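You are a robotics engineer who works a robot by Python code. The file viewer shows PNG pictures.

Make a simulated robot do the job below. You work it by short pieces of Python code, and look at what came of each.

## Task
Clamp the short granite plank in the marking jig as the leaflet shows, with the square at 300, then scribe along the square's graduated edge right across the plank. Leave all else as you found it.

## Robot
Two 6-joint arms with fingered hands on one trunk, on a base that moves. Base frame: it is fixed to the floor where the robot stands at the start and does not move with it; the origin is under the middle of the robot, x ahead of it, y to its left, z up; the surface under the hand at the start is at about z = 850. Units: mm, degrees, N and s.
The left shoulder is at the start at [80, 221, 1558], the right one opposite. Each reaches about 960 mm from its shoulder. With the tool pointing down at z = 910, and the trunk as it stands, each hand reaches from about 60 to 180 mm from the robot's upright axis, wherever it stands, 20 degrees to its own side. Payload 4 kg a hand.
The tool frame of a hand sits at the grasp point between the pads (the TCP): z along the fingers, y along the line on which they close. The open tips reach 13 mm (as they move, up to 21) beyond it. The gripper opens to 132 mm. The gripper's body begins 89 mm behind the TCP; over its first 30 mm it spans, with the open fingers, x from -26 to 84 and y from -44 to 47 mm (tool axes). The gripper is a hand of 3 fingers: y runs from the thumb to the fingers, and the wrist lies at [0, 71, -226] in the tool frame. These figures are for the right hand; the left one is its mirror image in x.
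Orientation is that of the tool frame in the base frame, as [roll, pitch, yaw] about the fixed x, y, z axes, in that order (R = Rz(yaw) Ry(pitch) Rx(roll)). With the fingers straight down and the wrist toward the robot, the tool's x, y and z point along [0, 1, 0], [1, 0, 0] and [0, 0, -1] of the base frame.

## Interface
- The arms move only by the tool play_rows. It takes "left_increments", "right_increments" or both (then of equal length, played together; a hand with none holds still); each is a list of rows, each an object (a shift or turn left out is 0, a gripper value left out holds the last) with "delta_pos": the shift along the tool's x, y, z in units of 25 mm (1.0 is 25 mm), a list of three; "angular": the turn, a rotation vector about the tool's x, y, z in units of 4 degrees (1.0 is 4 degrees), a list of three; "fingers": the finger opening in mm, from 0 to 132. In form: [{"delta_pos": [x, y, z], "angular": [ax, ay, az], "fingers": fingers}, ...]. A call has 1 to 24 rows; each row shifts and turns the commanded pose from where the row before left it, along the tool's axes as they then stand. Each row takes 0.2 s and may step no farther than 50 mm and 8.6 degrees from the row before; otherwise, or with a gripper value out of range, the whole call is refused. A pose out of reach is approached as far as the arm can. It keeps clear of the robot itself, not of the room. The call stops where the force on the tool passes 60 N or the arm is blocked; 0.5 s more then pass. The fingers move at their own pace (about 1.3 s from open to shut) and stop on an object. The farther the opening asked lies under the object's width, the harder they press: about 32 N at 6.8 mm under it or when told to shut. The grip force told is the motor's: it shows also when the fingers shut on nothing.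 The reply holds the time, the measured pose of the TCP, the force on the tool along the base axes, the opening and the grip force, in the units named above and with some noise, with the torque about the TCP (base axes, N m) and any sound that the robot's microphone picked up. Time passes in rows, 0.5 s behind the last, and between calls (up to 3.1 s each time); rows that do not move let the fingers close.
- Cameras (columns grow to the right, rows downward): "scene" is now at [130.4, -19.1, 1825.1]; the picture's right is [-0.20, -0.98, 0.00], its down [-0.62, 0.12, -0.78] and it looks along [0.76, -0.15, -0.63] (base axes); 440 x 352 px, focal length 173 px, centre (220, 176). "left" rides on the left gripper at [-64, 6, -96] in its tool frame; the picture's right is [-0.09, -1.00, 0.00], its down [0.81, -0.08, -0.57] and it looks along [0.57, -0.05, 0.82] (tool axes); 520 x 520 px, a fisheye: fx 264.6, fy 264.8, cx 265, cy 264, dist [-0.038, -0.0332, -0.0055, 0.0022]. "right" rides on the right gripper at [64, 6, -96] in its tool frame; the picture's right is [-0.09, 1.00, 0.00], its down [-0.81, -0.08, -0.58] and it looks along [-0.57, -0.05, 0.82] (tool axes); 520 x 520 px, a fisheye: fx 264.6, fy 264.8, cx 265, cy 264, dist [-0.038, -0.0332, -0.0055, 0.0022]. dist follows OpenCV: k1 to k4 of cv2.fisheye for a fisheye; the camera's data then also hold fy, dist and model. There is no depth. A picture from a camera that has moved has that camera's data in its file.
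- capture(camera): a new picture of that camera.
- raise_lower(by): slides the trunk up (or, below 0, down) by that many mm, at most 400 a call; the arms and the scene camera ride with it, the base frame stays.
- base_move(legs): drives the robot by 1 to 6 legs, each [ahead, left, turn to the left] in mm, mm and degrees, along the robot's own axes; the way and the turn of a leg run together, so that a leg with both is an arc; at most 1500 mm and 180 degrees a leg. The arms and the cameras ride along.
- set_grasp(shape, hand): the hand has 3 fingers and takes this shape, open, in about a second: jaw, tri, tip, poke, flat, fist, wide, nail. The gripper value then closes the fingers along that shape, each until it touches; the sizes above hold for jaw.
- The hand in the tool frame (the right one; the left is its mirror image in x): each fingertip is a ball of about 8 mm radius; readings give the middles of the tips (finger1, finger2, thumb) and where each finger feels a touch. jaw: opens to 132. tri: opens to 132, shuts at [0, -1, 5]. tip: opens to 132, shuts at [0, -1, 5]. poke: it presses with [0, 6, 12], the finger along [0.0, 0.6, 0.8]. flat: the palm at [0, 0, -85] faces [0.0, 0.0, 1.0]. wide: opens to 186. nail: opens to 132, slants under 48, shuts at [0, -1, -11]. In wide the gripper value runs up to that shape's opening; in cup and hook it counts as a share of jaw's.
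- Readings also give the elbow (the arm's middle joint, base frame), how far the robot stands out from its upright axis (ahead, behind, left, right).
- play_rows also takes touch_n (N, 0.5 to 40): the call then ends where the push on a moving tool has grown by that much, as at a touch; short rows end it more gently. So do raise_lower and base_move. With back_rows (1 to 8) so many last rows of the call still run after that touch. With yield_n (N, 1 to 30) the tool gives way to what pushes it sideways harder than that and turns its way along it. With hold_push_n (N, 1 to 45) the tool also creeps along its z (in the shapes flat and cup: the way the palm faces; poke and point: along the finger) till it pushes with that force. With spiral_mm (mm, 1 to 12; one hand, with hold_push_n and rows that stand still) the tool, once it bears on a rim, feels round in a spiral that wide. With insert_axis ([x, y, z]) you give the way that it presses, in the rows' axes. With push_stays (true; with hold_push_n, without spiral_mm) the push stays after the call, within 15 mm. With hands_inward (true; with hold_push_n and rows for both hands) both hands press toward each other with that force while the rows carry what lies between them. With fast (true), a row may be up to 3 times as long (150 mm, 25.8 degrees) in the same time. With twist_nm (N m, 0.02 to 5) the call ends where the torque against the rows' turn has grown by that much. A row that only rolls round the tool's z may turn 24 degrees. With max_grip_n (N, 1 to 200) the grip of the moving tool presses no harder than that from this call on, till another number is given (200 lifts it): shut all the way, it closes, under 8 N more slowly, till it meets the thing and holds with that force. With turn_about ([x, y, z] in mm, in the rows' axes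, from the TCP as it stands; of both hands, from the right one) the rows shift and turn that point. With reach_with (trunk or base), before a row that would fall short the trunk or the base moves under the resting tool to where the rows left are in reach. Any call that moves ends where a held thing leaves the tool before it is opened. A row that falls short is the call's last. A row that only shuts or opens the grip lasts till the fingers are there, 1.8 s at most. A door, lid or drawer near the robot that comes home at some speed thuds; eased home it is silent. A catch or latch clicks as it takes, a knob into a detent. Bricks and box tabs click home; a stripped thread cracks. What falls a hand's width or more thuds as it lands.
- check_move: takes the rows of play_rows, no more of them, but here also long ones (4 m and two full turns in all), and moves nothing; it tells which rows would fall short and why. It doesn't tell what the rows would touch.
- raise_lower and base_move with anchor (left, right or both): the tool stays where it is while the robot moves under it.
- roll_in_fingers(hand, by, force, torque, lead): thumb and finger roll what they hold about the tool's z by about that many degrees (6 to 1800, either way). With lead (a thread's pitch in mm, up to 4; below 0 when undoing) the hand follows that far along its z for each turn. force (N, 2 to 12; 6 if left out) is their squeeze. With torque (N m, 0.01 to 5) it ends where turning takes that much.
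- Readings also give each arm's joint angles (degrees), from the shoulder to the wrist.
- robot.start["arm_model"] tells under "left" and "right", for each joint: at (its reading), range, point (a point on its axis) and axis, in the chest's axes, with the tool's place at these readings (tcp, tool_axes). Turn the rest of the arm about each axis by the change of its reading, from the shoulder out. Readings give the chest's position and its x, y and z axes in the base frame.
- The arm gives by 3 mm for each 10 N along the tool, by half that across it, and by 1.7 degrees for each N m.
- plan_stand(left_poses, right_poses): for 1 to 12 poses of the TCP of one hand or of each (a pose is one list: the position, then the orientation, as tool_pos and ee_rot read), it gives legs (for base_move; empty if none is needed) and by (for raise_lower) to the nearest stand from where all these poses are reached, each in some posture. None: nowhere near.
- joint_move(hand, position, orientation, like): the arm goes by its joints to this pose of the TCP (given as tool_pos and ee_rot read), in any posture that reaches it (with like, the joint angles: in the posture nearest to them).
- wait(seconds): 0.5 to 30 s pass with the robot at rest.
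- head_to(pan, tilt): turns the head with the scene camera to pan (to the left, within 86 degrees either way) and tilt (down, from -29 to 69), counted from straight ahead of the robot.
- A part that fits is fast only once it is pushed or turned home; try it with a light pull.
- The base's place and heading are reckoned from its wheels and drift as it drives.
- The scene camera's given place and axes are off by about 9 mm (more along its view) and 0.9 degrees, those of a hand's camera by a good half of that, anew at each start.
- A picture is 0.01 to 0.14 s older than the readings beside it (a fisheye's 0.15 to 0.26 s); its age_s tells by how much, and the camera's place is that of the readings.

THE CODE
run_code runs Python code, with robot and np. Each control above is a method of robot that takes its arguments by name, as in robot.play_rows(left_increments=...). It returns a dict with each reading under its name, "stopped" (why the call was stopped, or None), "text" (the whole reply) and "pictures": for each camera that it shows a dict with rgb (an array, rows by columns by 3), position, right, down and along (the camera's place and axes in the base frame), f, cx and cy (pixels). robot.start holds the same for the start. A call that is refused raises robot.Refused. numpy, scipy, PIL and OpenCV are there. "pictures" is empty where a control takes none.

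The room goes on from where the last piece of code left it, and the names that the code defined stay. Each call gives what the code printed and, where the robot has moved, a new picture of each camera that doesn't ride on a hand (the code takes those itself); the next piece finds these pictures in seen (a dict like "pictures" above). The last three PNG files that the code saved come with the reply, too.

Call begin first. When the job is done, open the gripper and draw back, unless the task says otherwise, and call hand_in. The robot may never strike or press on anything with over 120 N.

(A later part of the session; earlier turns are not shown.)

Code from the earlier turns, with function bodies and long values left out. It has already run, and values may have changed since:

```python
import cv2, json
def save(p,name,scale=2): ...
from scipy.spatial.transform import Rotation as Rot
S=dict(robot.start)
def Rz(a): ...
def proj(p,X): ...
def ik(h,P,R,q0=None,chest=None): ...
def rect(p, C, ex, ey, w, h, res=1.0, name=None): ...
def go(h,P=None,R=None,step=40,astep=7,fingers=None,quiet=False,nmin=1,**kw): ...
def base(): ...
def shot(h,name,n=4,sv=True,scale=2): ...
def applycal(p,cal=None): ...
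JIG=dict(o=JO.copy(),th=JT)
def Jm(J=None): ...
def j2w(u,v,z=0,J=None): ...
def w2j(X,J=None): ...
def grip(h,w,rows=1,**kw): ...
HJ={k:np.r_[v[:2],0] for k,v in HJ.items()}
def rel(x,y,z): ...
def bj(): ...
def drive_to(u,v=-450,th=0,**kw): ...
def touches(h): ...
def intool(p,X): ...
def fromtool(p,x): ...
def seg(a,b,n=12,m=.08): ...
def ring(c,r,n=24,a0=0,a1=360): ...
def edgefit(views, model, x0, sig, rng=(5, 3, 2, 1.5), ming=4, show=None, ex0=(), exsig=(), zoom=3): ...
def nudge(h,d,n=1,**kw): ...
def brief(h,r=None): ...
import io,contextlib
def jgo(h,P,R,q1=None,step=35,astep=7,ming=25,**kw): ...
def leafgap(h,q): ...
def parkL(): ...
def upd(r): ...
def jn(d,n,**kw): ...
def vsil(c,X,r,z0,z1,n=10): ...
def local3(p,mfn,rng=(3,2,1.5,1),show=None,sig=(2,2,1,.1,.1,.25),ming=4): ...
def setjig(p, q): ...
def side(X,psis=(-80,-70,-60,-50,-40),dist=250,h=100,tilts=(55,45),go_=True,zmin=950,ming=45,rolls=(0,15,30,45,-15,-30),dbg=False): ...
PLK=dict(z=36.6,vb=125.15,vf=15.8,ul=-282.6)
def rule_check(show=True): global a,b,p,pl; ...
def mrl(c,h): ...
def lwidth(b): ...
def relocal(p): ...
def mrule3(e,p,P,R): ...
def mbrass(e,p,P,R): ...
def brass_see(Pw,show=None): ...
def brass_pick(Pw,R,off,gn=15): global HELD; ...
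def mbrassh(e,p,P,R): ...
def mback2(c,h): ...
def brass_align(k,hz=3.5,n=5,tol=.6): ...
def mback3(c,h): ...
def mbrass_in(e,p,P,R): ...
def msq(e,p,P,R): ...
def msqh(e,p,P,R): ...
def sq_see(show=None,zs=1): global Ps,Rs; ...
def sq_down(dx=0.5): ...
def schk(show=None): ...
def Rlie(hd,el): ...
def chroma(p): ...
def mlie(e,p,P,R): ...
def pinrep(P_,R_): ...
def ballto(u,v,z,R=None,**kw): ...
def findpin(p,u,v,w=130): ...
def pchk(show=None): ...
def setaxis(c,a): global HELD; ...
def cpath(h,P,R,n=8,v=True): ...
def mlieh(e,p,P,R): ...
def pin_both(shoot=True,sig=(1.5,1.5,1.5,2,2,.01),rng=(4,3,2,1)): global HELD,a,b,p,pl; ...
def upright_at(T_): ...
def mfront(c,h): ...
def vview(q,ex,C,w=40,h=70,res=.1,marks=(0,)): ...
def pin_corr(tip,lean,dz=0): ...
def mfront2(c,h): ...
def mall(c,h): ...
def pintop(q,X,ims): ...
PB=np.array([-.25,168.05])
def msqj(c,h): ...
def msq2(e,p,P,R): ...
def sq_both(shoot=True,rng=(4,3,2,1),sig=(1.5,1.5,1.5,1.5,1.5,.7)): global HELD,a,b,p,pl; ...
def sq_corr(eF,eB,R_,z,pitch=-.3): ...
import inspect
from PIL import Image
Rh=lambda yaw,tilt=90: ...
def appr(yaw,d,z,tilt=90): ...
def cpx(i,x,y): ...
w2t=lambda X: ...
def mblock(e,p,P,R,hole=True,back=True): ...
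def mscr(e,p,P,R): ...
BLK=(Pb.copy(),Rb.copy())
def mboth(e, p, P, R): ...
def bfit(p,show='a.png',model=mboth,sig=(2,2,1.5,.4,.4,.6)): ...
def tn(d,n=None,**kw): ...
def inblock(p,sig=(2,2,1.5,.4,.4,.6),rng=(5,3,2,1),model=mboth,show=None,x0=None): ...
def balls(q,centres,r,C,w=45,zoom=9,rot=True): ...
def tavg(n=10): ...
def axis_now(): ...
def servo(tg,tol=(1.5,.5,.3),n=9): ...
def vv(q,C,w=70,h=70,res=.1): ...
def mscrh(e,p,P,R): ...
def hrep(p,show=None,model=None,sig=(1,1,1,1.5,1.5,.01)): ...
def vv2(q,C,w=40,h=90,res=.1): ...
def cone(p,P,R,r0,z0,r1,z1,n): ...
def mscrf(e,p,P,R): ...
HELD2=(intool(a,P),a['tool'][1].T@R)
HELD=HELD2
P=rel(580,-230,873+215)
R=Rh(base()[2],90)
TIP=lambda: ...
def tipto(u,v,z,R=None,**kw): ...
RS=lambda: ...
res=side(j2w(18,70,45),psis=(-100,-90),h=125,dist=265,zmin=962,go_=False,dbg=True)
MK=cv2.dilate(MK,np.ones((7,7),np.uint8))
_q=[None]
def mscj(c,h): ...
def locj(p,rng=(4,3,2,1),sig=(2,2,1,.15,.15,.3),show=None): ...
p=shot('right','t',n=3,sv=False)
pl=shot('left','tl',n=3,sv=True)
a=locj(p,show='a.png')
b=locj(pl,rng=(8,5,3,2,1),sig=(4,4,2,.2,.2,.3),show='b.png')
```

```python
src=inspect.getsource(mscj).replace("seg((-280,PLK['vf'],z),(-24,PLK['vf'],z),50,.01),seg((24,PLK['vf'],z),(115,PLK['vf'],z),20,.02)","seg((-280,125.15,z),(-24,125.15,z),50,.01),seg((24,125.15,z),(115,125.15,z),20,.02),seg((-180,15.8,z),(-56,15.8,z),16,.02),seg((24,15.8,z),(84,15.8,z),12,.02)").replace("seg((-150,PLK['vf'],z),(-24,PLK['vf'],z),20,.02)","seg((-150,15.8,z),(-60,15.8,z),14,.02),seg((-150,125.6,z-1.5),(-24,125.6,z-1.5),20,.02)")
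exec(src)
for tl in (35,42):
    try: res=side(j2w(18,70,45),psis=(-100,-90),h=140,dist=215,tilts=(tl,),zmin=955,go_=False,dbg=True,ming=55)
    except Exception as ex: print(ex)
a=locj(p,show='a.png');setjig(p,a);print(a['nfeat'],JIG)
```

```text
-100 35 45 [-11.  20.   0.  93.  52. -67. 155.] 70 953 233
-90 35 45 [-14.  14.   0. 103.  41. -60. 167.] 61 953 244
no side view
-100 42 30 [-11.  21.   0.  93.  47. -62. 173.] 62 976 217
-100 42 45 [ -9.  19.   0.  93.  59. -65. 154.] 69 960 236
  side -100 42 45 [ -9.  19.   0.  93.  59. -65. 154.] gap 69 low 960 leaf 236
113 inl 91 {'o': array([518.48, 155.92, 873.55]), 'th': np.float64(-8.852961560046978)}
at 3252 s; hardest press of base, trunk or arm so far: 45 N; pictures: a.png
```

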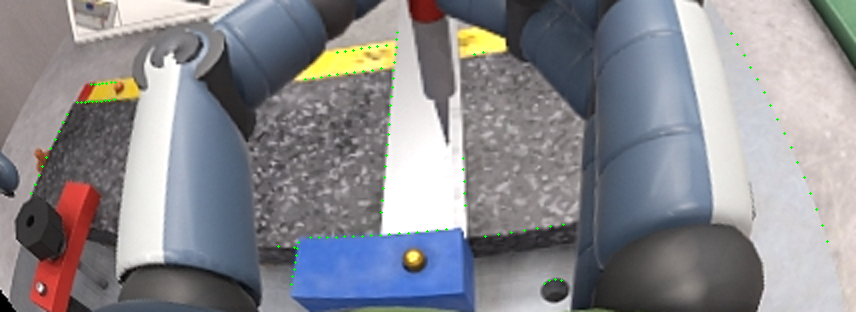

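```python
def tipchk(show=True,left=True,n=3,w=50):
    global p,pl,a,b,HELD,TP
    p=shot('right','t',n=n,sv=False);F=Jm().T@np.array(S['right_force'])
    a=locj(p,rng=(5,3,2,1));setjig(p,a);V=[a]
    if left: pl=shot('left','tl',n=n,sv=False);b=locj(pl,rng=(6,4,3,2,1),sig=(4,4,2,.2,.2,.3));V.append(b)
    P0,R0=fromtool(a,HELD[0]),a['tool'][1]@HELD[1]
    with contextlib.redirect_stdout(io.StringIO()) as o:
        P1,R1,e=edgefit([a],mscrf,(P0,R0),(1.5,1.5,1,3,3,.01),rng=(7,5,3,2,1),ming=2.5)
        P,R,e=edgefit(V,mscrf,(P1,R1),(1,1,1,1.5,1.5,.01),rng=(4,3,2,1),ming=2.5)
    HELD=(intool(a,P1),a['tool'][1].T@R1);ax=HELD[1][:,2];TP=P-R[:,2]*133.7
    print(a['nfeat'],'/',b['nfeat'] if left else '','| tip R',(P1-R1[:,2]*133.7).round(1),'both',TP.round(1),'lean u,v',np.degrees(R[:2,2]).round(1),'| in grip y,z',(HELD[0]-ax*HELD[0][0]/ax[0])[1:].round(1),'top x',HELD[0][0].round(1),'deg',np.degrees(ax[1:]).round(1),'F',F.round(1))
    if show:
        C=np.array([18,TP[1],42.]);ims=[]
        for q in V:
            d=C-np.array(q['position']);ex=np.cross(d,[0,0,1]);ex/=np.linalg.norm(ex);ey=np.cross(ex,d);ey/=np.linalg.norm(ey)
            im=np.ascontiguousarray(np.clip(rect(q,C,ex,ey,w,w,w/600)*1.5,0,255).astype(np.uint8))
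            c=np.array(q['position']);t=c+(TP-c)*(d@d)/((TP-c)@d)-C;cv2.circle(im,(int(300+t@ex*600/w),int(300-t@ey*600/w)),2,(0,255,0),-1);ims.append(im)
        Image.fromarray(np.hstack(ims)).save('a.png')
    return TP
tipchk(show=False)
tipto(22,24,58,step=8,touch_n=3);tipchk()
```

```text
112 inl 91 / 135 inl 110 | tip R [20.  27.  85.8] both [20.1 26.  86.1] lean u,v [6.3 0.5] | in grip y,z [-1.   4.8] top x 55.5 deg [-0.6 -1.1] F [-0.3 -0.5 -0.4]
108 inl 95 / 136 inl 108 | tip R [22.5 23.  58.8] both [22.7 22.2 59.4] lean u,v [6.4 0.6] | in grip y,z [-1.   5.1] top x 55.3 deg [-0.6 -0.7] F [ 0.6  0.3 -0.7]
at 3260 s; hardest press of base, trunk or arm so far: 45 N; pictures: scene, a.png
```

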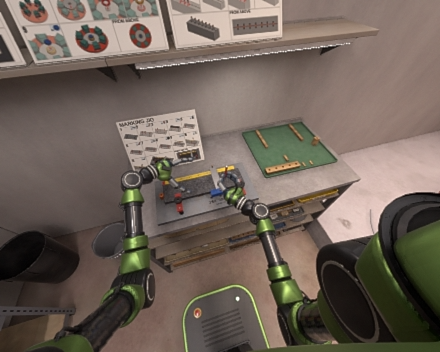

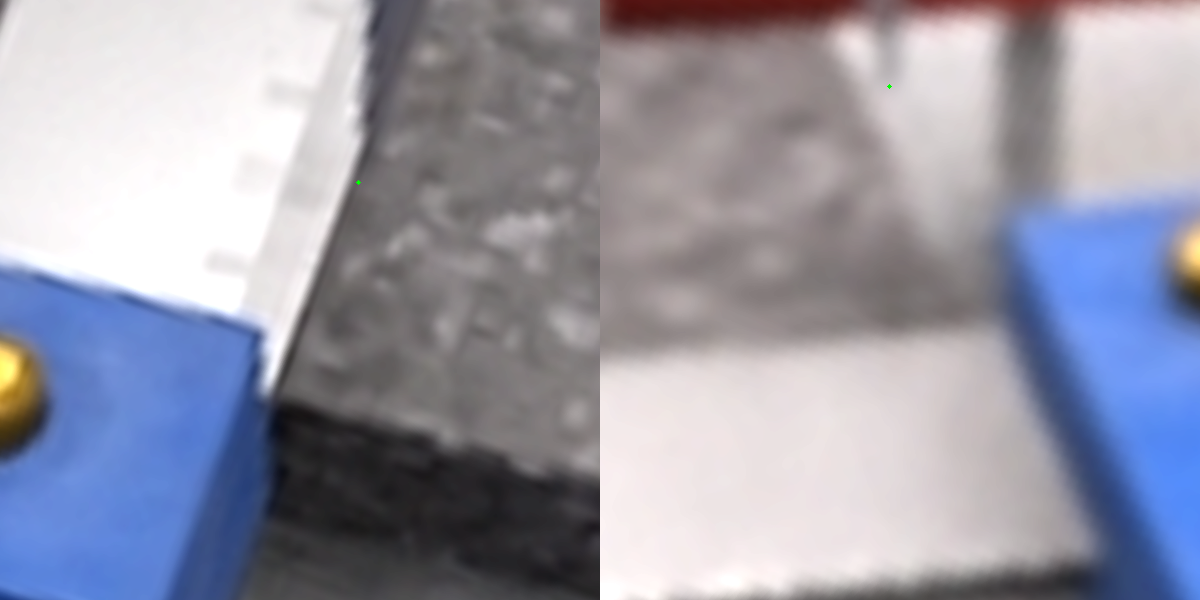

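```python
tipto(23,24,48,step=4,touch_n=3)
for v in (70,124):
    r=tipto(23,v,48,step=5,touch_n=3);print(r['stopped']);tipchk(show=False)
save(pl,'a.png');save(p,'b.png')
```

```text
None
103 inl 76 / 131 inl 105 | tip R [23.9 74.7 52.3] both [23.9 74.5 52.3] lean u,v [  7.1 -10.2] | in grip y,z [-0.5 -2.9] top x 58.5 deg [ -0.1 -11.7] F [0.1 1.  0.1]
None
109 inl 92 / 51 inl 35 | tip R [ 22.4 129.4  53.7] both [ 22.5 129.3  54. ] lean u,v [  7.2 -13.7] | in grip y,z [-0.1 -8.3] top x 60.6 deg [  0.2 -18.2] F [-0.2  0.1  0.2]
at 3272 s; hardest press of base, trunk or arm so far: 45 N; pictures: scene, a.png, b.png
```

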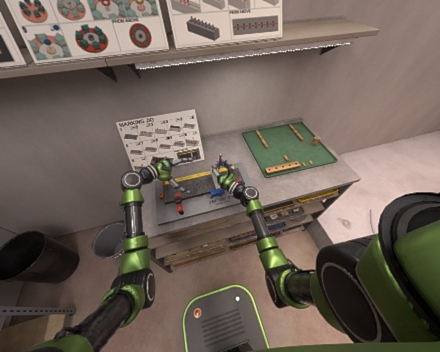

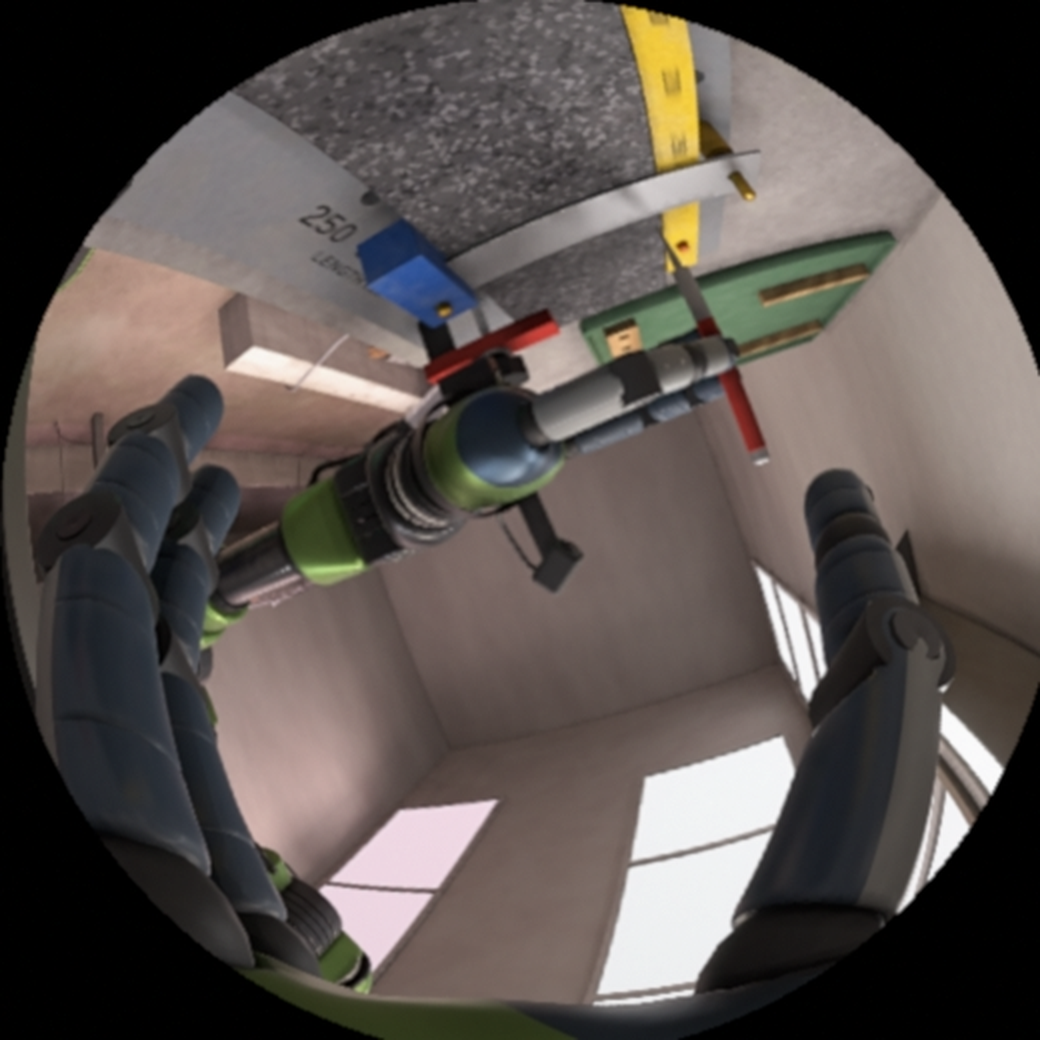

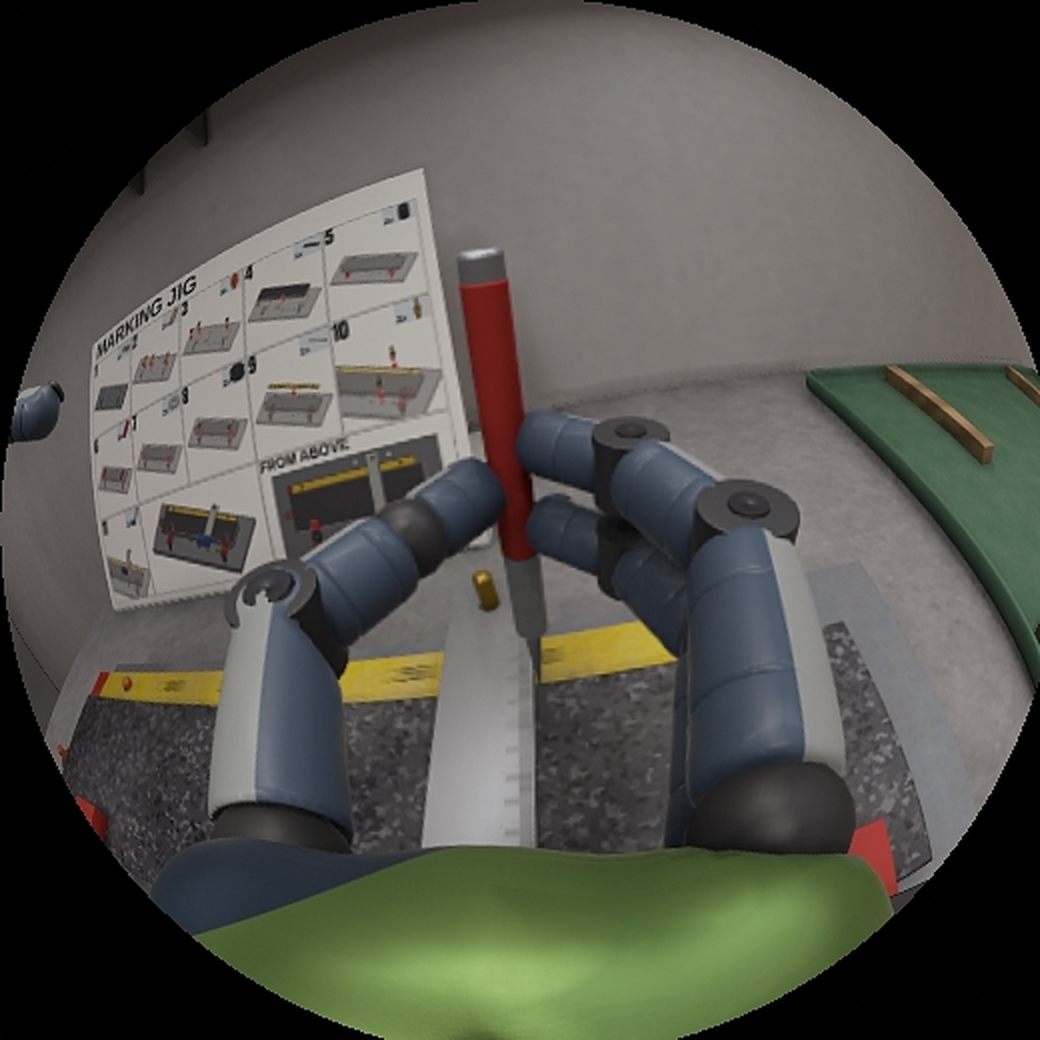

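```python
HELD0=(np.array([55.4,-1.45,4.6]),HELD2[1]@Rot.from_rotvec([0,0,0]).as_matrix())
print(HELD0[0]-HELD0[1][:,2]*133.7,JIG)
HELD=HELD0
JR={'o':np.array([518.48,155.92,873.55]),'th':-8.85};JL=dict(o=JR['o'].copy(),th=JR['th'])
def locJ(p,J,rng,sig):
    JIG['o']=J['o'].copy();JIG['th']=J['th'];q=locj(p,rng=rng,sig=sig);setjig(p,q);J['o']=JIG['o'].copy();J['th']=JIG['th'];return q
def tipchk(show=True,n=3,w=50,shoot=True,wide=False):
    global p,pl,a,b,HELD,TP,LEAN
    if shoot: p=shot('right','t',n=n,sv=False)
    F=Jm().T@np.array(S['right_force'])
    if shoot: pl=shot('left','tl',n=n,sv=False)
    b=locJ(pl,JL,(5,3,2,1),(2,2,1.5,.2,.2,.2));JT_=dict(o=JR['o'].copy(),th=JR['th']);a=locJ(p,JT_,(4,3,2,1),(1.5,1.5,1,.15,.15,.15));V=[a,b]
    P0,R0=fromtool(a,HELD[0]),a['tool'][1]@HELD[1]
    with contextlib.redirect_stdout(io.StringIO()) as o:
        P1,R1,e=edgefit([a],mscrh,(P0,R0),(1.5,.5,.7,.5,3,.01),rng=(7,5,3,2,1) if wide else (4,3,2,1),ming=4)
        P,R,e=edgefit(V,mscrf,(P1,R1),(.7,1.5,.7,1.5,1.,.01),rng=(5,4,3,2,1) if wide else (3,2,1.5,1),ming=3,show='b.png' if show==2 else None)
    H=(intool(a,P),a['tool'][1].T@R);ax=H[1][:,2];TP=P-R[:,2]*133.7;LEAN=np.degrees(R[:2,2])
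    print(a['nfeat'],'/',b['nfeat'],'/',o.getvalue().split('\n')[1].split(' x ')[0][6:],'| tip',TP.round(1),'rigid',fromtool(a,HELD0[0]-HELD0[1][:,2]*133.7).round(1),'lean u,v',LEAN.round(1),'| grip y,z',(H[0]-ax*H[0][0]/ax[0])[1:].round(1),'top x',H[0][0].round(1),'deg',np.degrees(ax[1:]).round(1),'F',F.round(1),'dJ',(JT_['o']-JR['o']).round(1))
    globals()['HNEW']=H
    if show:
        C=np.array([18,TP[1],42.]);ims=[]
        for q in V:
            d=C-np.array(q['position']);ex=np.cross(d,[0,0,1]) if q is b else np.array([1.,0,0]);ex=ex-d*(ex@d)/(d@d);ex/=np.linalg.norm(ex);ey=np.cross(ex,d);ey/=np.linalg.norm(ey)
            im=np.ascontiguousarray(np.clip(rect(q,C,ex,ey,w,w,w/600)*1.5,0,255).astype(np.uint8))
            c=np.array(q['position']);t=c+(TP-c)*(d@d)/((TP-c)@d)-C;cv2.circle(im,(int(300+t@ex*600/w),int(300-t@ey*600/w)),2,(0,255,0),-1);ims.append(im)
        Image.fromarray(np.hstack(ims)).save('a.png')
    return TP
tipchk(show=2);tipchk(show=2,shoot=False);print(JL,JIG)
```

```text
[-78.29  -0.29   4.92] {'o': array([511.72, 156.18, 874.11]), 'th': np.float64(-9.003527528656718)}
112 inl 95 / 127 inl 108 / 138 inl 122 | tip [ 21.1 119.9  42.5] rigid [ 21.  119.2  42.7] lean u,v [6.7 4.3] | grip y,z [-1.   5.1] top x 55.3 deg [-0.6 -0.4] F [-0.8 -0.8 -0.1] dJ [-6.2  0.   0.4]
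112 inl 95 / 125 inl 109 / 138 inl 121 | tip [ 21.1 119.9  42.5] rigid [ 21.  119.2  42.7] lean u,v [6.7 4.3] | grip y,z [-1.   5.1] top x 55.3 deg [-0.6 -0.4] F [-0.1 -0.4 -1.3] dJ [-6.2  0.   0.4]
{'o': array([520.48, 156.99, 871.78]), 'th': np.float64(-8.559271102336552)} {'o': array([512.25, 155.95, 873.96]), 'th': np.float64(-8.95923394114989)}
at 3275 s; hardest press of base, trunk or arm so far: 45 N; pictures: scene, b.png, a.png
```

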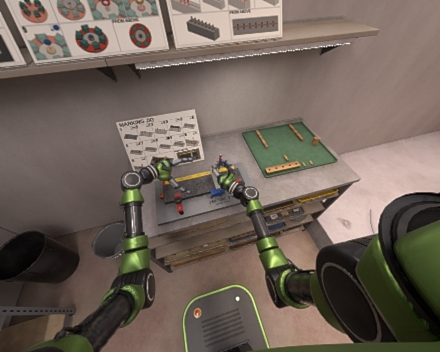

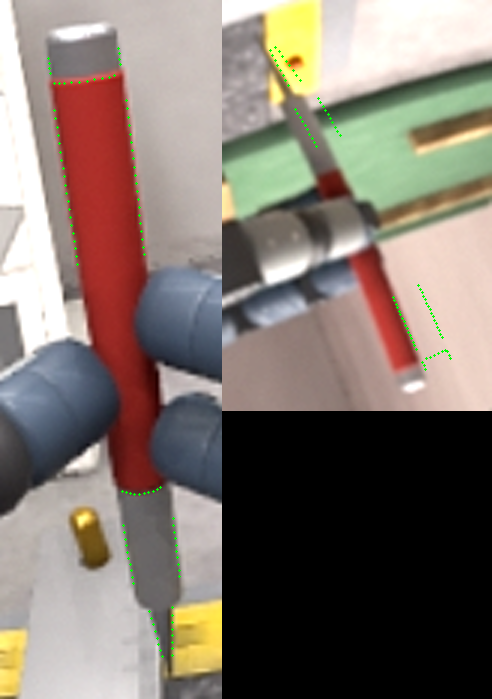

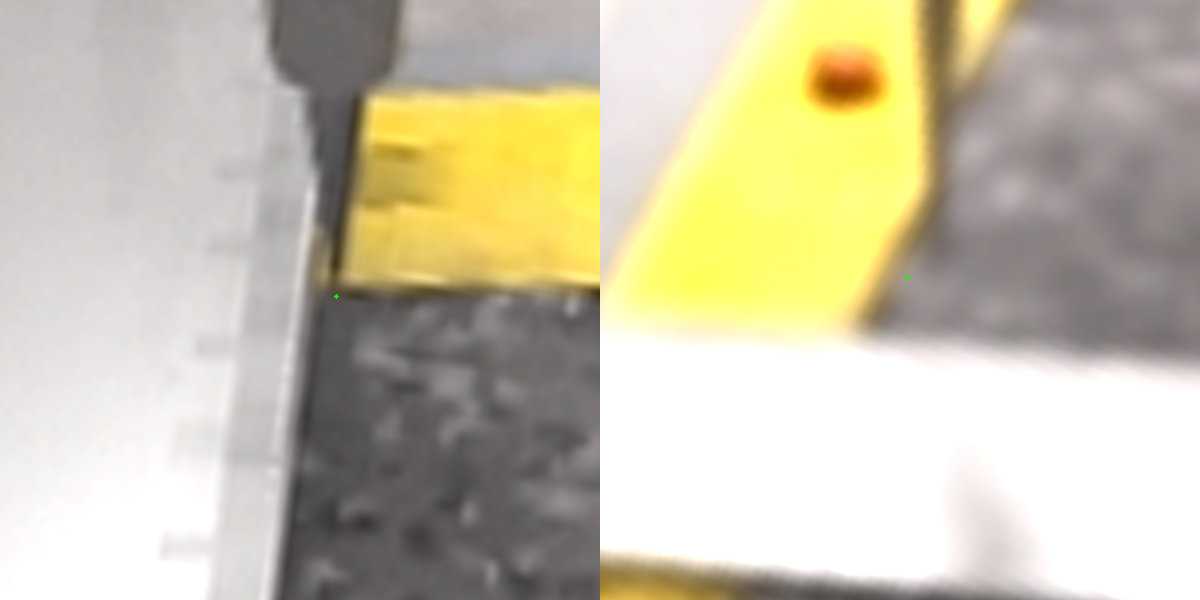

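```python
P,R=p['tool'];M=Jm(JR);print('by readings: tip',w2j(P+R@(HELD0[0]-HELD0[1][:,2]*133.7),JR),'tool x',M.T@R[:,0],'fit tool x',a['tool'][1][:,0],'tcp',w2j(P,JR),a['tool'][0])
print('left by readings',Jm(JL).T@pl['tool'][1][:,0],b['tool'][1][:,0])
brief('right');print(S['chest axes'] if 'chest axes' in S else [ (k,S[k]) for k in S if 'chest' in k])
```

```text
by readings: tip [ 22.36 118.35  43.14] tool x [0.12 0.01 0.99] fit tool x [0.13 0.08 0.99] tcp [ 32.4  114.47 120.85] [ 31.23 120.69 120.44]
left by readings [ 0.48 -0.51  0.71] [ 0.49 -0.51  0.71]
right t 3275.2 pos [626.6, 106.3, 994.4] rot [-96.2, -82.8, -92.8] F [-0.4, 0.2, -1.3] T [0.02, 0.01, 0.0] w 7.2 gf 30.2 q [4, 1, 0, 90, 96, -44, 2] 
[[0.9883, -0.1528, -0.0025], [0.1528, 0.9883, 0.0002], [0.0024, -0.0005, 1.0]]
at 3275 s; hardest press of base, trunk or arm so far: 45 N; pictures: none, as the robot has not moved
```

```python
src=inspect.getsource(tipchk).replace("(4,3,2,1),(1.5,1.5,1,.15,.15,.15))","(4,3,2,1),(1.5,1.5,.5,.001,.001,.001))")
exec(src)
tipchk(show=2,shoot=False)
```

```text
105 inl 80 / 125 inl 109 / 167 inl 151 | tip [ 21.1 117.5  44.2] rigid [ 20.8 117.7  43.7] lean u,v [6.5 0.5] | grip y,z [-0.9  4.4] top x 56.0 deg [-0.7 -0.2] F [-0.1 -0.4 -1.3] dJ [ 0.4 -1.6 -0.5]
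at 3275 s; hardest press of base, trunk or arm so far: 45 N; pictures: b.png, a.png
```

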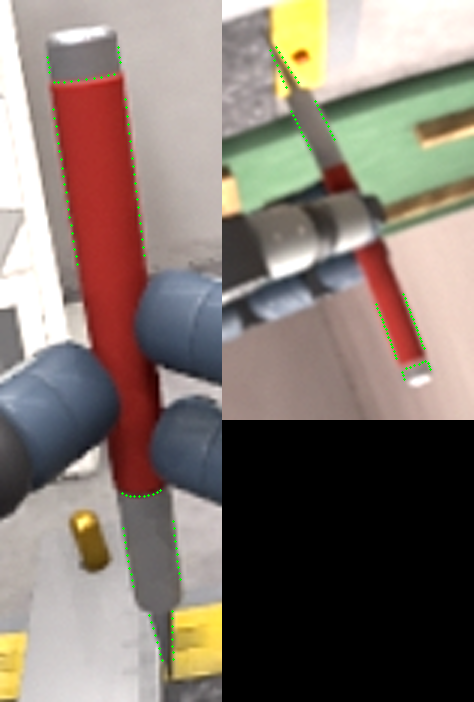

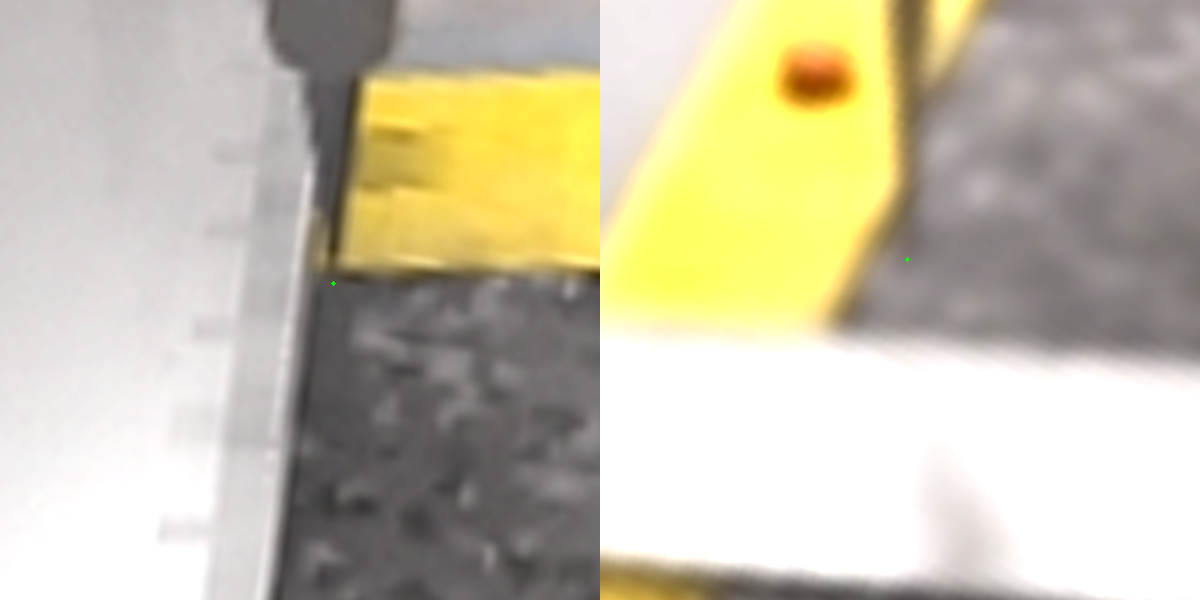

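```python
C=np.array([20,20,85.]);w,h,res=260,120,.2
im=np.ascontiguousarray(np.clip(rect(b,C,np.array([0,-1.,0]),[0,0,1],w,h,res)*1.5,0,255).astype(np.uint8))
for z in range(30,140,10):
    y=int((C[2]+h/2-z)/res);cv2.line(im,(0,y),(14,y),(0,255,255),1);cv2.putText(im,str(z),(16,y+4),0,.4,(0,255,255),1);cv2.line(im,(640,y),(660,y),(0,255,255),1);cv2.line(im,(840,y),(860,y),(0,255,255),1)
for v in range(-100,150,20):
    c=int((w/2-(v-C[1]))/res);cv2.line(im,(c,0),(c,12),(0,255,255),1);cv2.putText(im,str(v),(c-8,26),0,.4,(0,255,255),1)
Image.fromarray(im).save('a.png')
```

```text
at 3275 s; hardest press of base, trunk or arm so far: 45 N; pictures: a.png
```

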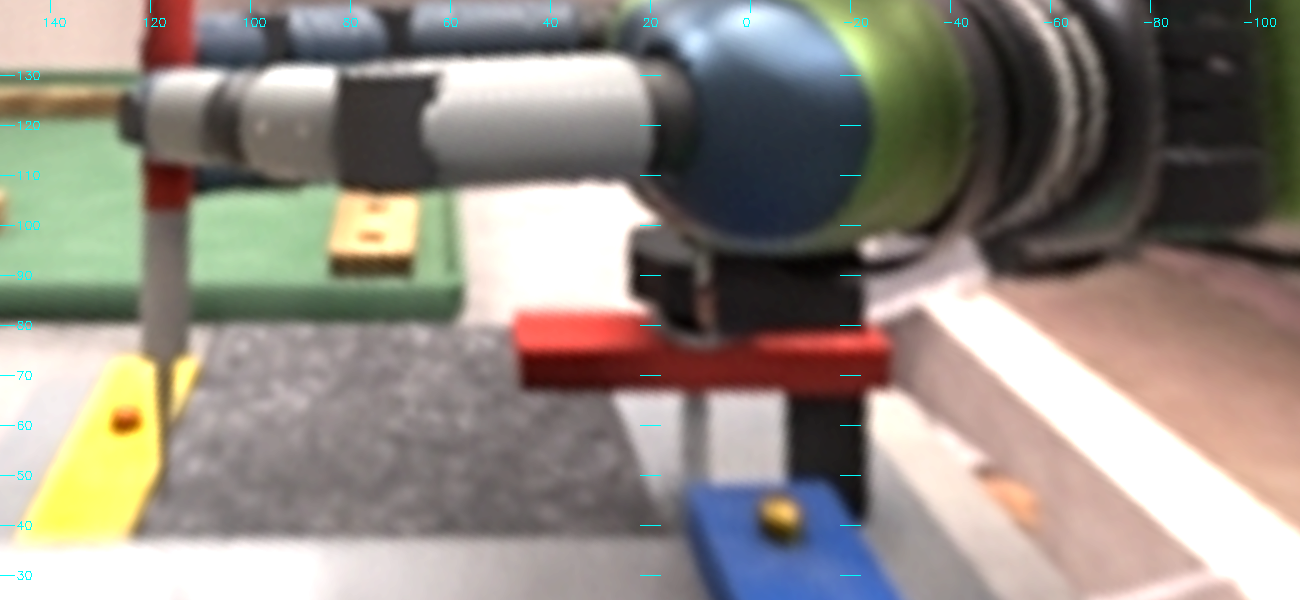

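```python
HELD=(HELD0[0],HNEW[1]);JIG['o']=JR['o'].copy();JIG['th']=JR['th']
tipto(22,24,46,step=8,touch_n=3);tipchk(show=False)
def tipservo(tg,tol=(.45,.5,.8),n=8,gain=.85):
    for i in range(n):
        d=np.array(tg)-TP
        if (np.abs(d)<tol).all(): break
        r=nudge('right',Jm()@(d*gain),max(1,int(np.abs(d).max()/2)),quiet=True,touch_n=2);tipchk(show=False)
        if r['stopped']: print('touch');break
tipservo([19.2,18.0,41.5]);tipchk(shoot=False,w=30)
```

```text
117 inl 85 / 136 inl 107 / 174 inl 155 | tip [20.9 22.4 47.6] rigid [20.6 22.3 47.1] lean u,v [6.5 0.6] | grip y,z [-0.9  4.6] top x 55.9 deg [-0.7 -0.3] F [ 0.3  0.  -1. ] dJ [-0.6 -0.6 -0.9]
126 inl 81 / 135 inl 105 / 176 inl 158 | tip [18.6 19.1 41.6] rigid [18.3 18.9 41.2] lean u,v [6.5 0.5] | grip y,z [-1.   4.6] top x 55.9 deg [-0.7 -0.4] F [ 0.3  0.4 -0.4] dJ [ 0.2 -1.5 -2.6]
126 inl 84 / 134 inl 105 / 184 inl 157 | tip [19.1 18.1 40.6] rigid [18.9 17.8 40.3] lean u,v [6.5 0.5] | grip y,z [-1.   4.6] top x 55.8 deg [-0.6 -0.5] F [ 0.5  0.4 -0.6] dJ [ 0.4 -0.3 -1.3]
126 inl 80 / 135 inl 109 / 184 inl 155 | tip [19.  18.2 41.8] rigid [18.8 17.8 41.5] lean u,v [6.5 0.4] | grip y,z [-1.   4.6] top x 55.7 deg [-0.7 -0.5] F [ 1.2  0.2 -0.5] dJ [-0.1  0.3 -0.2]
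126 inl 80 / 135 inl 105 / 184 inl 155 | tip [19.  18.2 41.8] rigid [18.8 17.8 41.5] lean u,v [6.5 0.4] | grip y,z [-1.   4.6] top x 55.7 deg [-0.7 -0.5] F [1.4 0.  0.2] dJ [-0.1  0.3 -0.2]
at 3295 s; hardest press of base, trunk or arm so far: 45 N; pictures: scene, a.png
```

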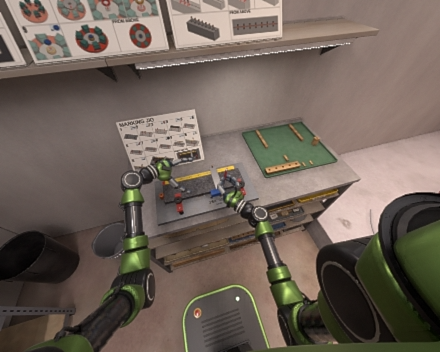

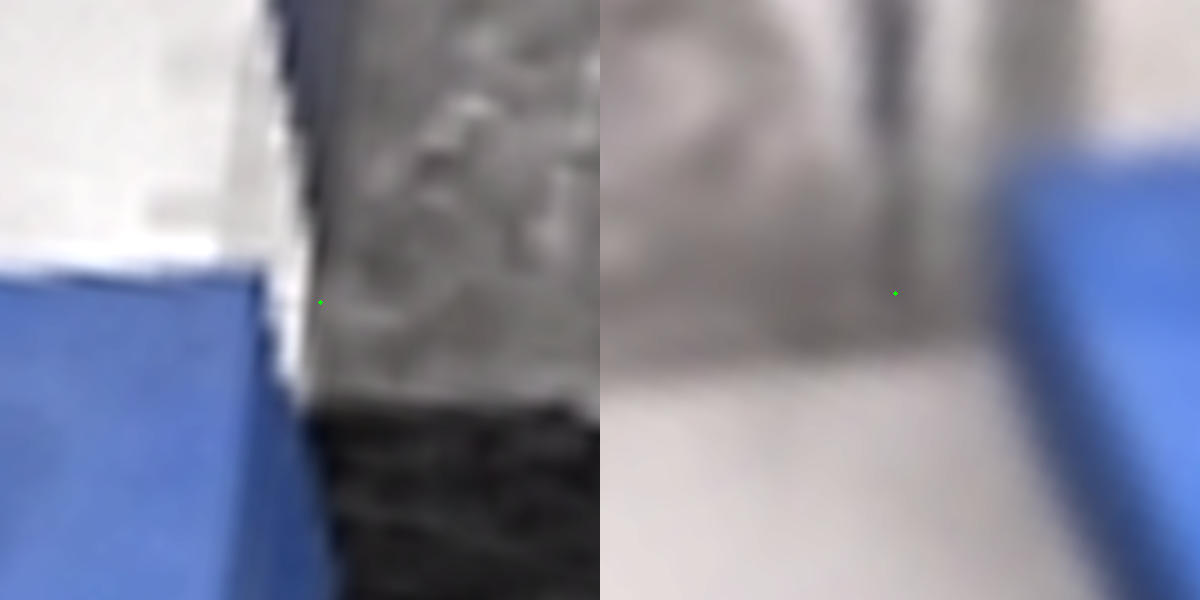

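```python
def fmean(s=1.5):
    upd(robot.wait(seconds=s));return Jm().T@np.array(S['right_force'])
F0=fmean(3);print('F0',F0)
r=nudge('right',Jm()@np.array([0.2,0,-3.]),3,quiet=True,touch_n=2);tipchk(show=False);print(fmean()-F0)
r=nudge('right',Jm()@np.array([0,0,-4.]),10,quiet=True,touch_n=1.5);print(r['stopped']);tipchk(w=30);print(fmean()-F0)
```

```text
F0 [ 0.81  0.02 -0.6 ]
122 inl 82 / 134 inl 112 / 181 inl 147 | tip [20.5 17.8 39.8] rigid [20.4 17.4 39.7] lean u,v [6.6 0.6] | grip y,z [-1.   4.9] top x 55.4 deg [-0.5 -0.3] F [ 0.3 -0.6 -0.1] dJ [-0.6 -1.  -1.7]
[-0.92  0.06  0.6 ]
None
127 inl 81 / 135 inl 102 / 177 inl 145 | tip [19.  17.1 36.1] rigid [18.8 17.1 35.6] lean u,v [6.6 0.6] | grip y,z [-0.9  4.5] top x 56.0 deg [-0.6 -0.3] F [-0.   0.8 -0.6] dJ [ 0.8  0.6 -1.8]
[-0.08 -0.11  0.8 ]
at 3310 s; hardest press of base, trunk or arm so far: 45 N; pictures: scene, a.png
```

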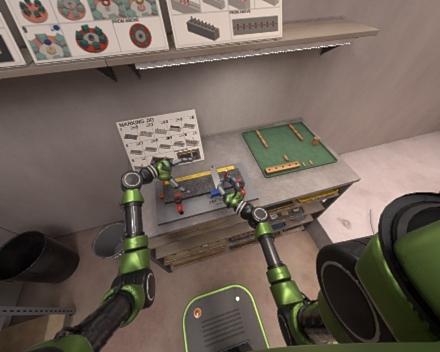

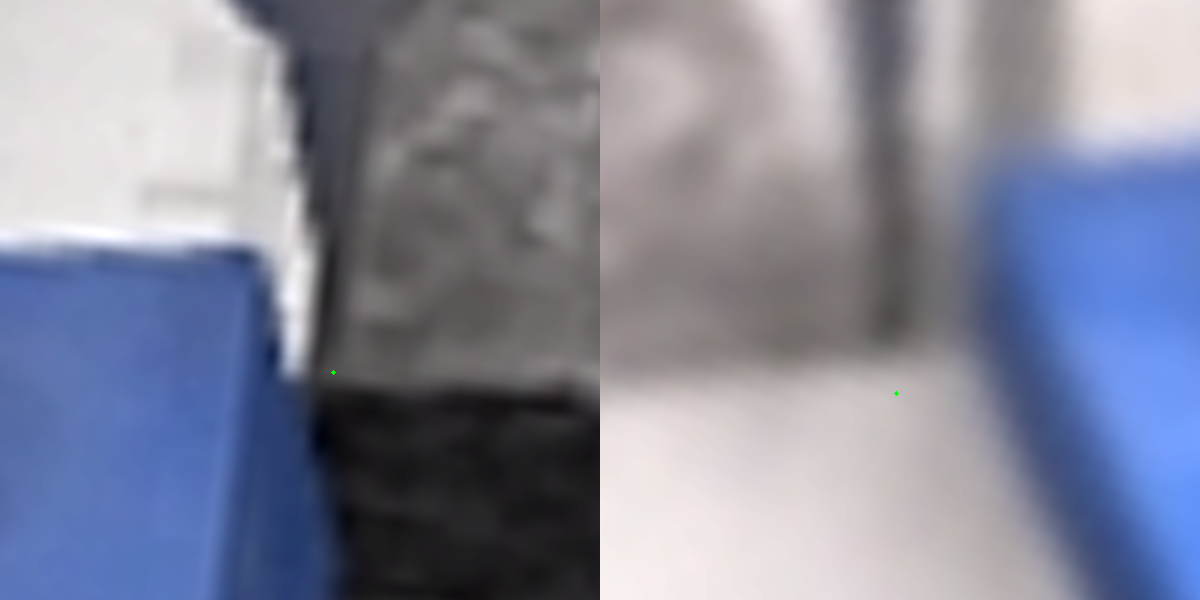

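```python
r=nudge('right',Jm()@np.array([-0.6,0,-2.]),6,quiet=True,touch_n=1.5);print(r['stopped']);tipchk(w=30);print(fmean(3))
```

```text
   > stopped in row 4 (right hand): the force on the tool changed by as much as was asked; the commanded pose now lies on the row's line, as far along as the tool got
stopped in row 4 (right hand): the force on the tool changed by as much as was asked; the commanded pose now lies on the row's line, as far along as the tool got
124 inl 52 / 121 inl 88 / 63 inl 40 | tip [28.5 12.  32. ] rigid [19.4 17.8 34. ] lean u,v [2.9 4.4] | grip y,z [3.2 4. ] top x 53.9 deg [-4.2  3.5] F [ 0.2 -1.   1. ] dJ [ 0.1  0.8 -0.4]
[ 0.29 -0.56  0.2 ]
at 3322 s; hardest press of base, trunk or arm so far: 45 N; pictures: scene, a.png
```

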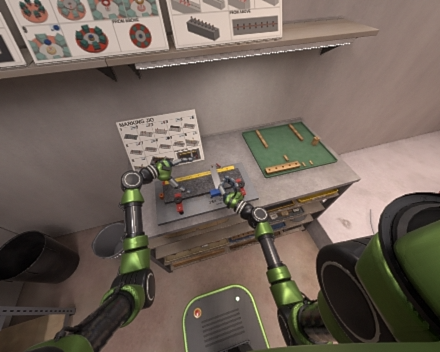

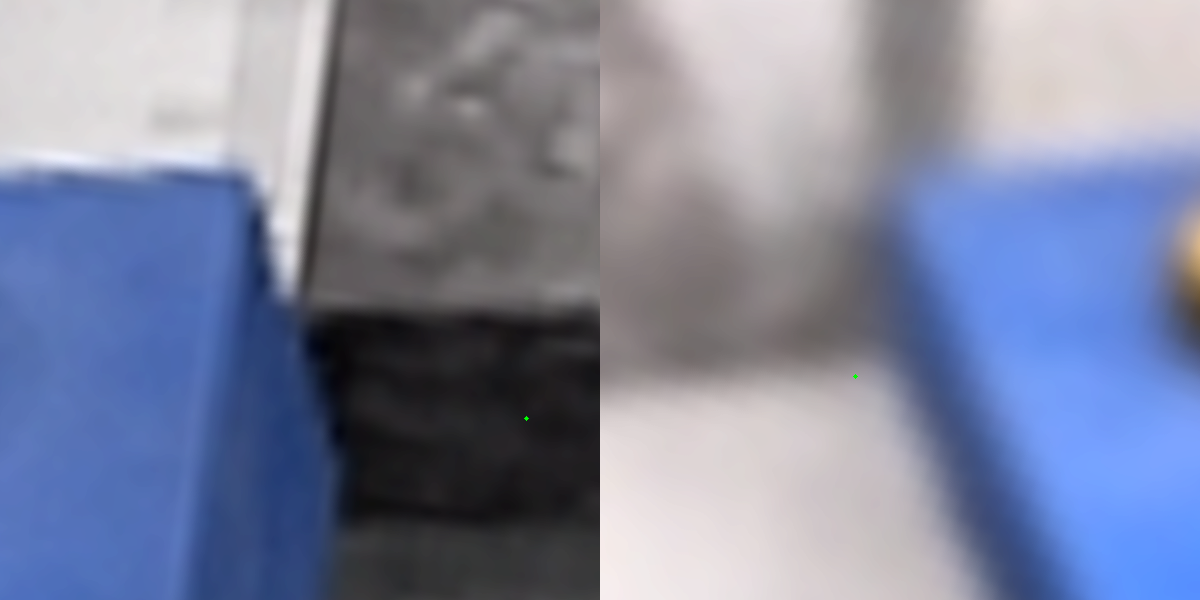

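```python
save(p,'a.png');save(pl,'b.png');print(r['text']);brief('right');touches('right')
```

```text
time_s: 3311.7
left_tool_pos: [580.9, 282.2, 1037.0]
left_ee_rot: [-144.3, -45.3, -145.2]
left_force: [-0.1, -0.2, 0.1]
left_torque: [-0.01, -0.02, 0.0]
left_grip_width: 130.7
left_grip_force: 0.1
left_shape: jaw
left_fingertips: [[-12.2, 74.3, 5.1], [12.0, 74.0, 5.0], [-0.2, -75.2, 3.9]]
left_joint angles: [-3.0, 17.5, 0.0, 93.1, 65.1, -61.0, 166.4]
left_elbow: [227.6, 564.1, 1053.4]
right_tool_pos: [528.0, 125.5, 984.9]
right_ee_rot: [-96.9, -82.8, -91.5]
right_force: [-0.1, -0.7, -0.4]
right_torque: [0.01, 0.03, 0.0]
right_grip_width: 2.3
right_grip_force: 29.3
right_shape: jaw
right_fingertips: [[12.2, 0.7, 2.3], [-12.0, 1.0, 1.6], [-0.1, -2.2, -1.2]]
right_joint angles: [5.0, -14.2, 0.0, 102.6, 97.2, -45.4, -0.2]
right_elbow: [-38.1, 169.5, 1029.7]
right joints allow a turn about the tool's z of: [60.0, -270.0]
trunk travel left (down, up): [-654.0, 186.0]
robot x, y, heading: [-27.2, 388.1, -8.6]
stands out: [700.0, 290.0, 296.0, 305.0]
chest position: [-27.4, 387.3, 1401.4]
chest axes: [[0.9883, -0.1528, -0.002], [0.1528, 0.9883, 0.0001], [0.002, -0.0004, 1.0]]
head pan, tilt: [-15.1, 52.0]
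hardest press of base, trunk or arm so far: 45 N
stops so far: 1
stopped in row 4 (right hand): the force on the tool changed by as much as was asked; the commanded pose now lies on the row's line, as far along as the tool got
right t 3321.8 pos [528.0, 125.5, 984.9] rot [-96.9, -82.8, -91.5] F [-0.6, -0.2, 0.2] T [0.01, 0.01, 0.0] w 0.3 gf 30.1 q [5, -14, 0, 103, 97, -45, 0]
at 3322 s; hardest press of base, trunk or arm so far: 45 N; pictures: a.png, b.png
```

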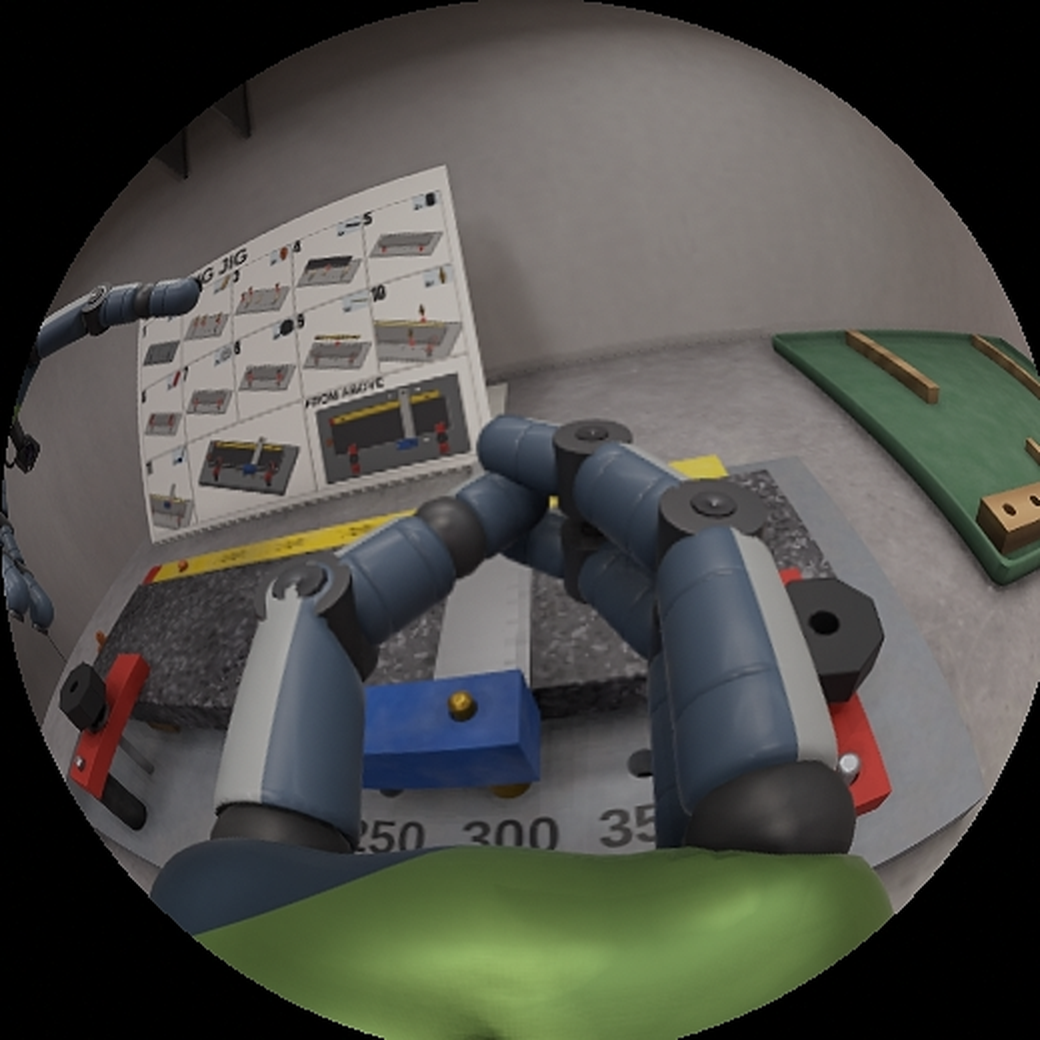

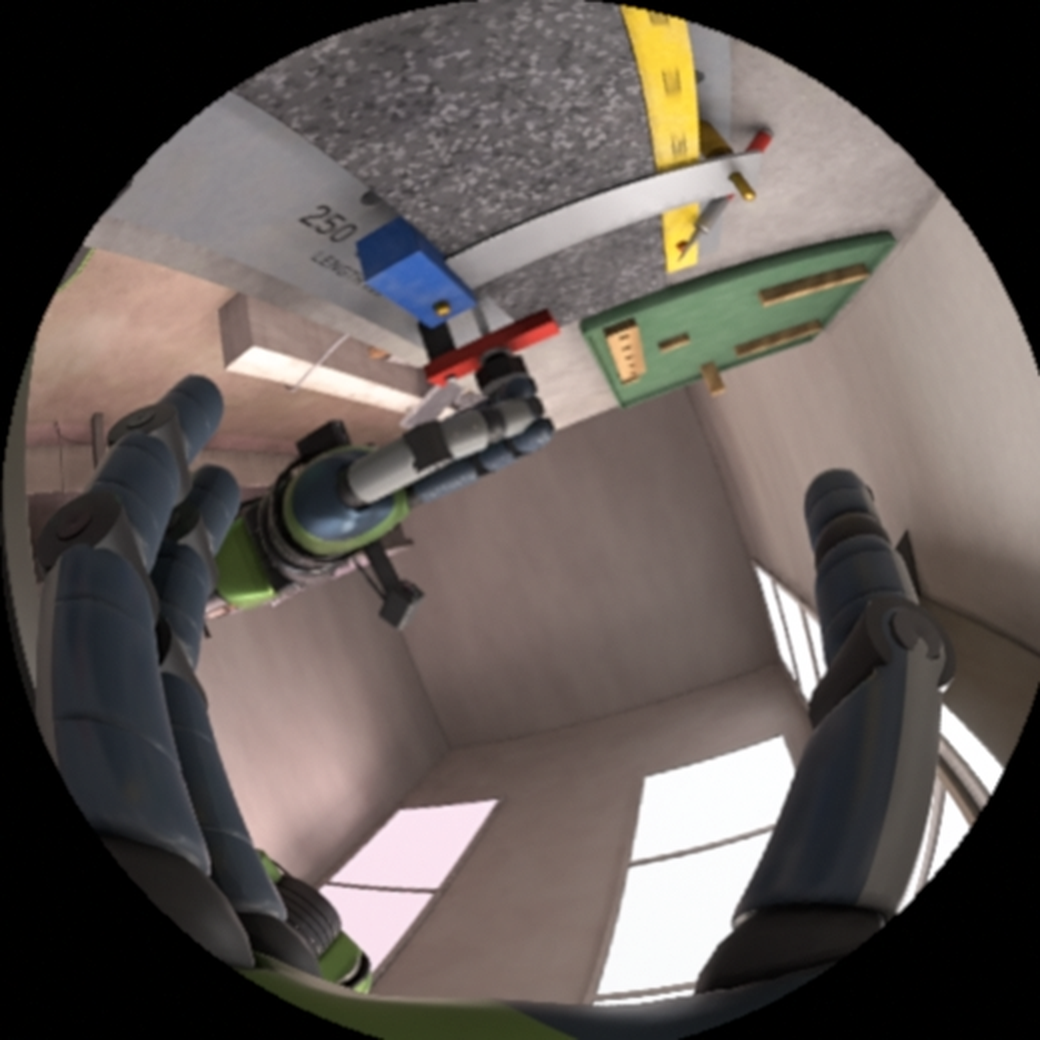

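```python
JIG['o']=JR['o'].copy();JIG['th']=JR['th']
jn([0,0,70],5,touch_n=4)
grip('right',90,1,max_grip_n=30)
P=j2w(70,110,165);R=Rh(JIG['th'],50)
print(cpath('right',P,R));
q,e=ik('right',P,R);print(leafgap('right',q))
```

```text
moved [0, 0, 70]  at [ 27.69  15.31 180.25] F [-0.16  0.08 -0.05] T [-0.01  0.    0.  ]
right t 3329.8 pos [529.4, 126.3, 1053.9] rot [-96.9, -82.8, -91.5] F [0.8, 0.4, 0.3] T [0.03, -0.01, -0.01] w 89.9 gf 0.0 q [5, -14, 0, 114, 85, -45, 16] 
    (np.float64(0.0), [6, -12, 0, 114, 77, -48, 27], 1015, 92)
    (np.float64(0.0), [7, -9, 0, 115, 70, -51, 36], 1021, 89)
    (np.float64(0.0), [7, -6, 0, 115, 64, -56, 45], 1021, 89)
    (np.float64(0.0), [8, -2, 0, 115, 59, -60, 52], 1019, 90)
    (np.float64(0.0), [8, 1, 0, 113, 55, -65, 58], 1018, 90)
    (np.float64(0.0), [8, 5, 0, 112, 52, -70, 63], 1000, 89)
    (np.float64(0.0), [8, 9, 0, 109, 49, -75, 68], 1009, 89)
    (np.float64(0.0), [8, 14, 0, 106, 47, -80, 71], 1013, 91)
True
208.9957232010845
at 3330 s; hardest press of base, trunk or arm so far: 45 N; pictures: scene
```

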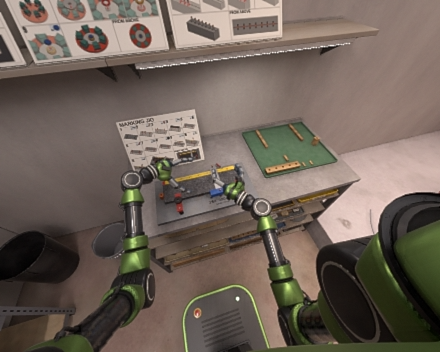

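```python
go('right',P,R,quiet=True);p=shot('right','f0',n=3)
P=j2w(70,165,125);R=Rh(JIG['th'],40)
if cpath('right',P,R,v=False):
    go('right',P,R,quiet=True);p=shot('right','f1',n=3);brief('right');print(leafgap('right',np.array(S['right_joint angles'])))
```

```text
right t 3335.6 pos [669.4, 59.3, 998.2] rot [-179.8, -40.0, -9.1] F [0.4, 0.4, 0.8] T [-0.01, 0.01, 0.0] w 89.8 gf 0.1 q [7, 24, 0, 89, 45, -82, 74] 
148.2464940350525
at 3336 s; hardest press of base, trunk or arm so far: 45 N; pictures: scene, f0.png, f1.png
```

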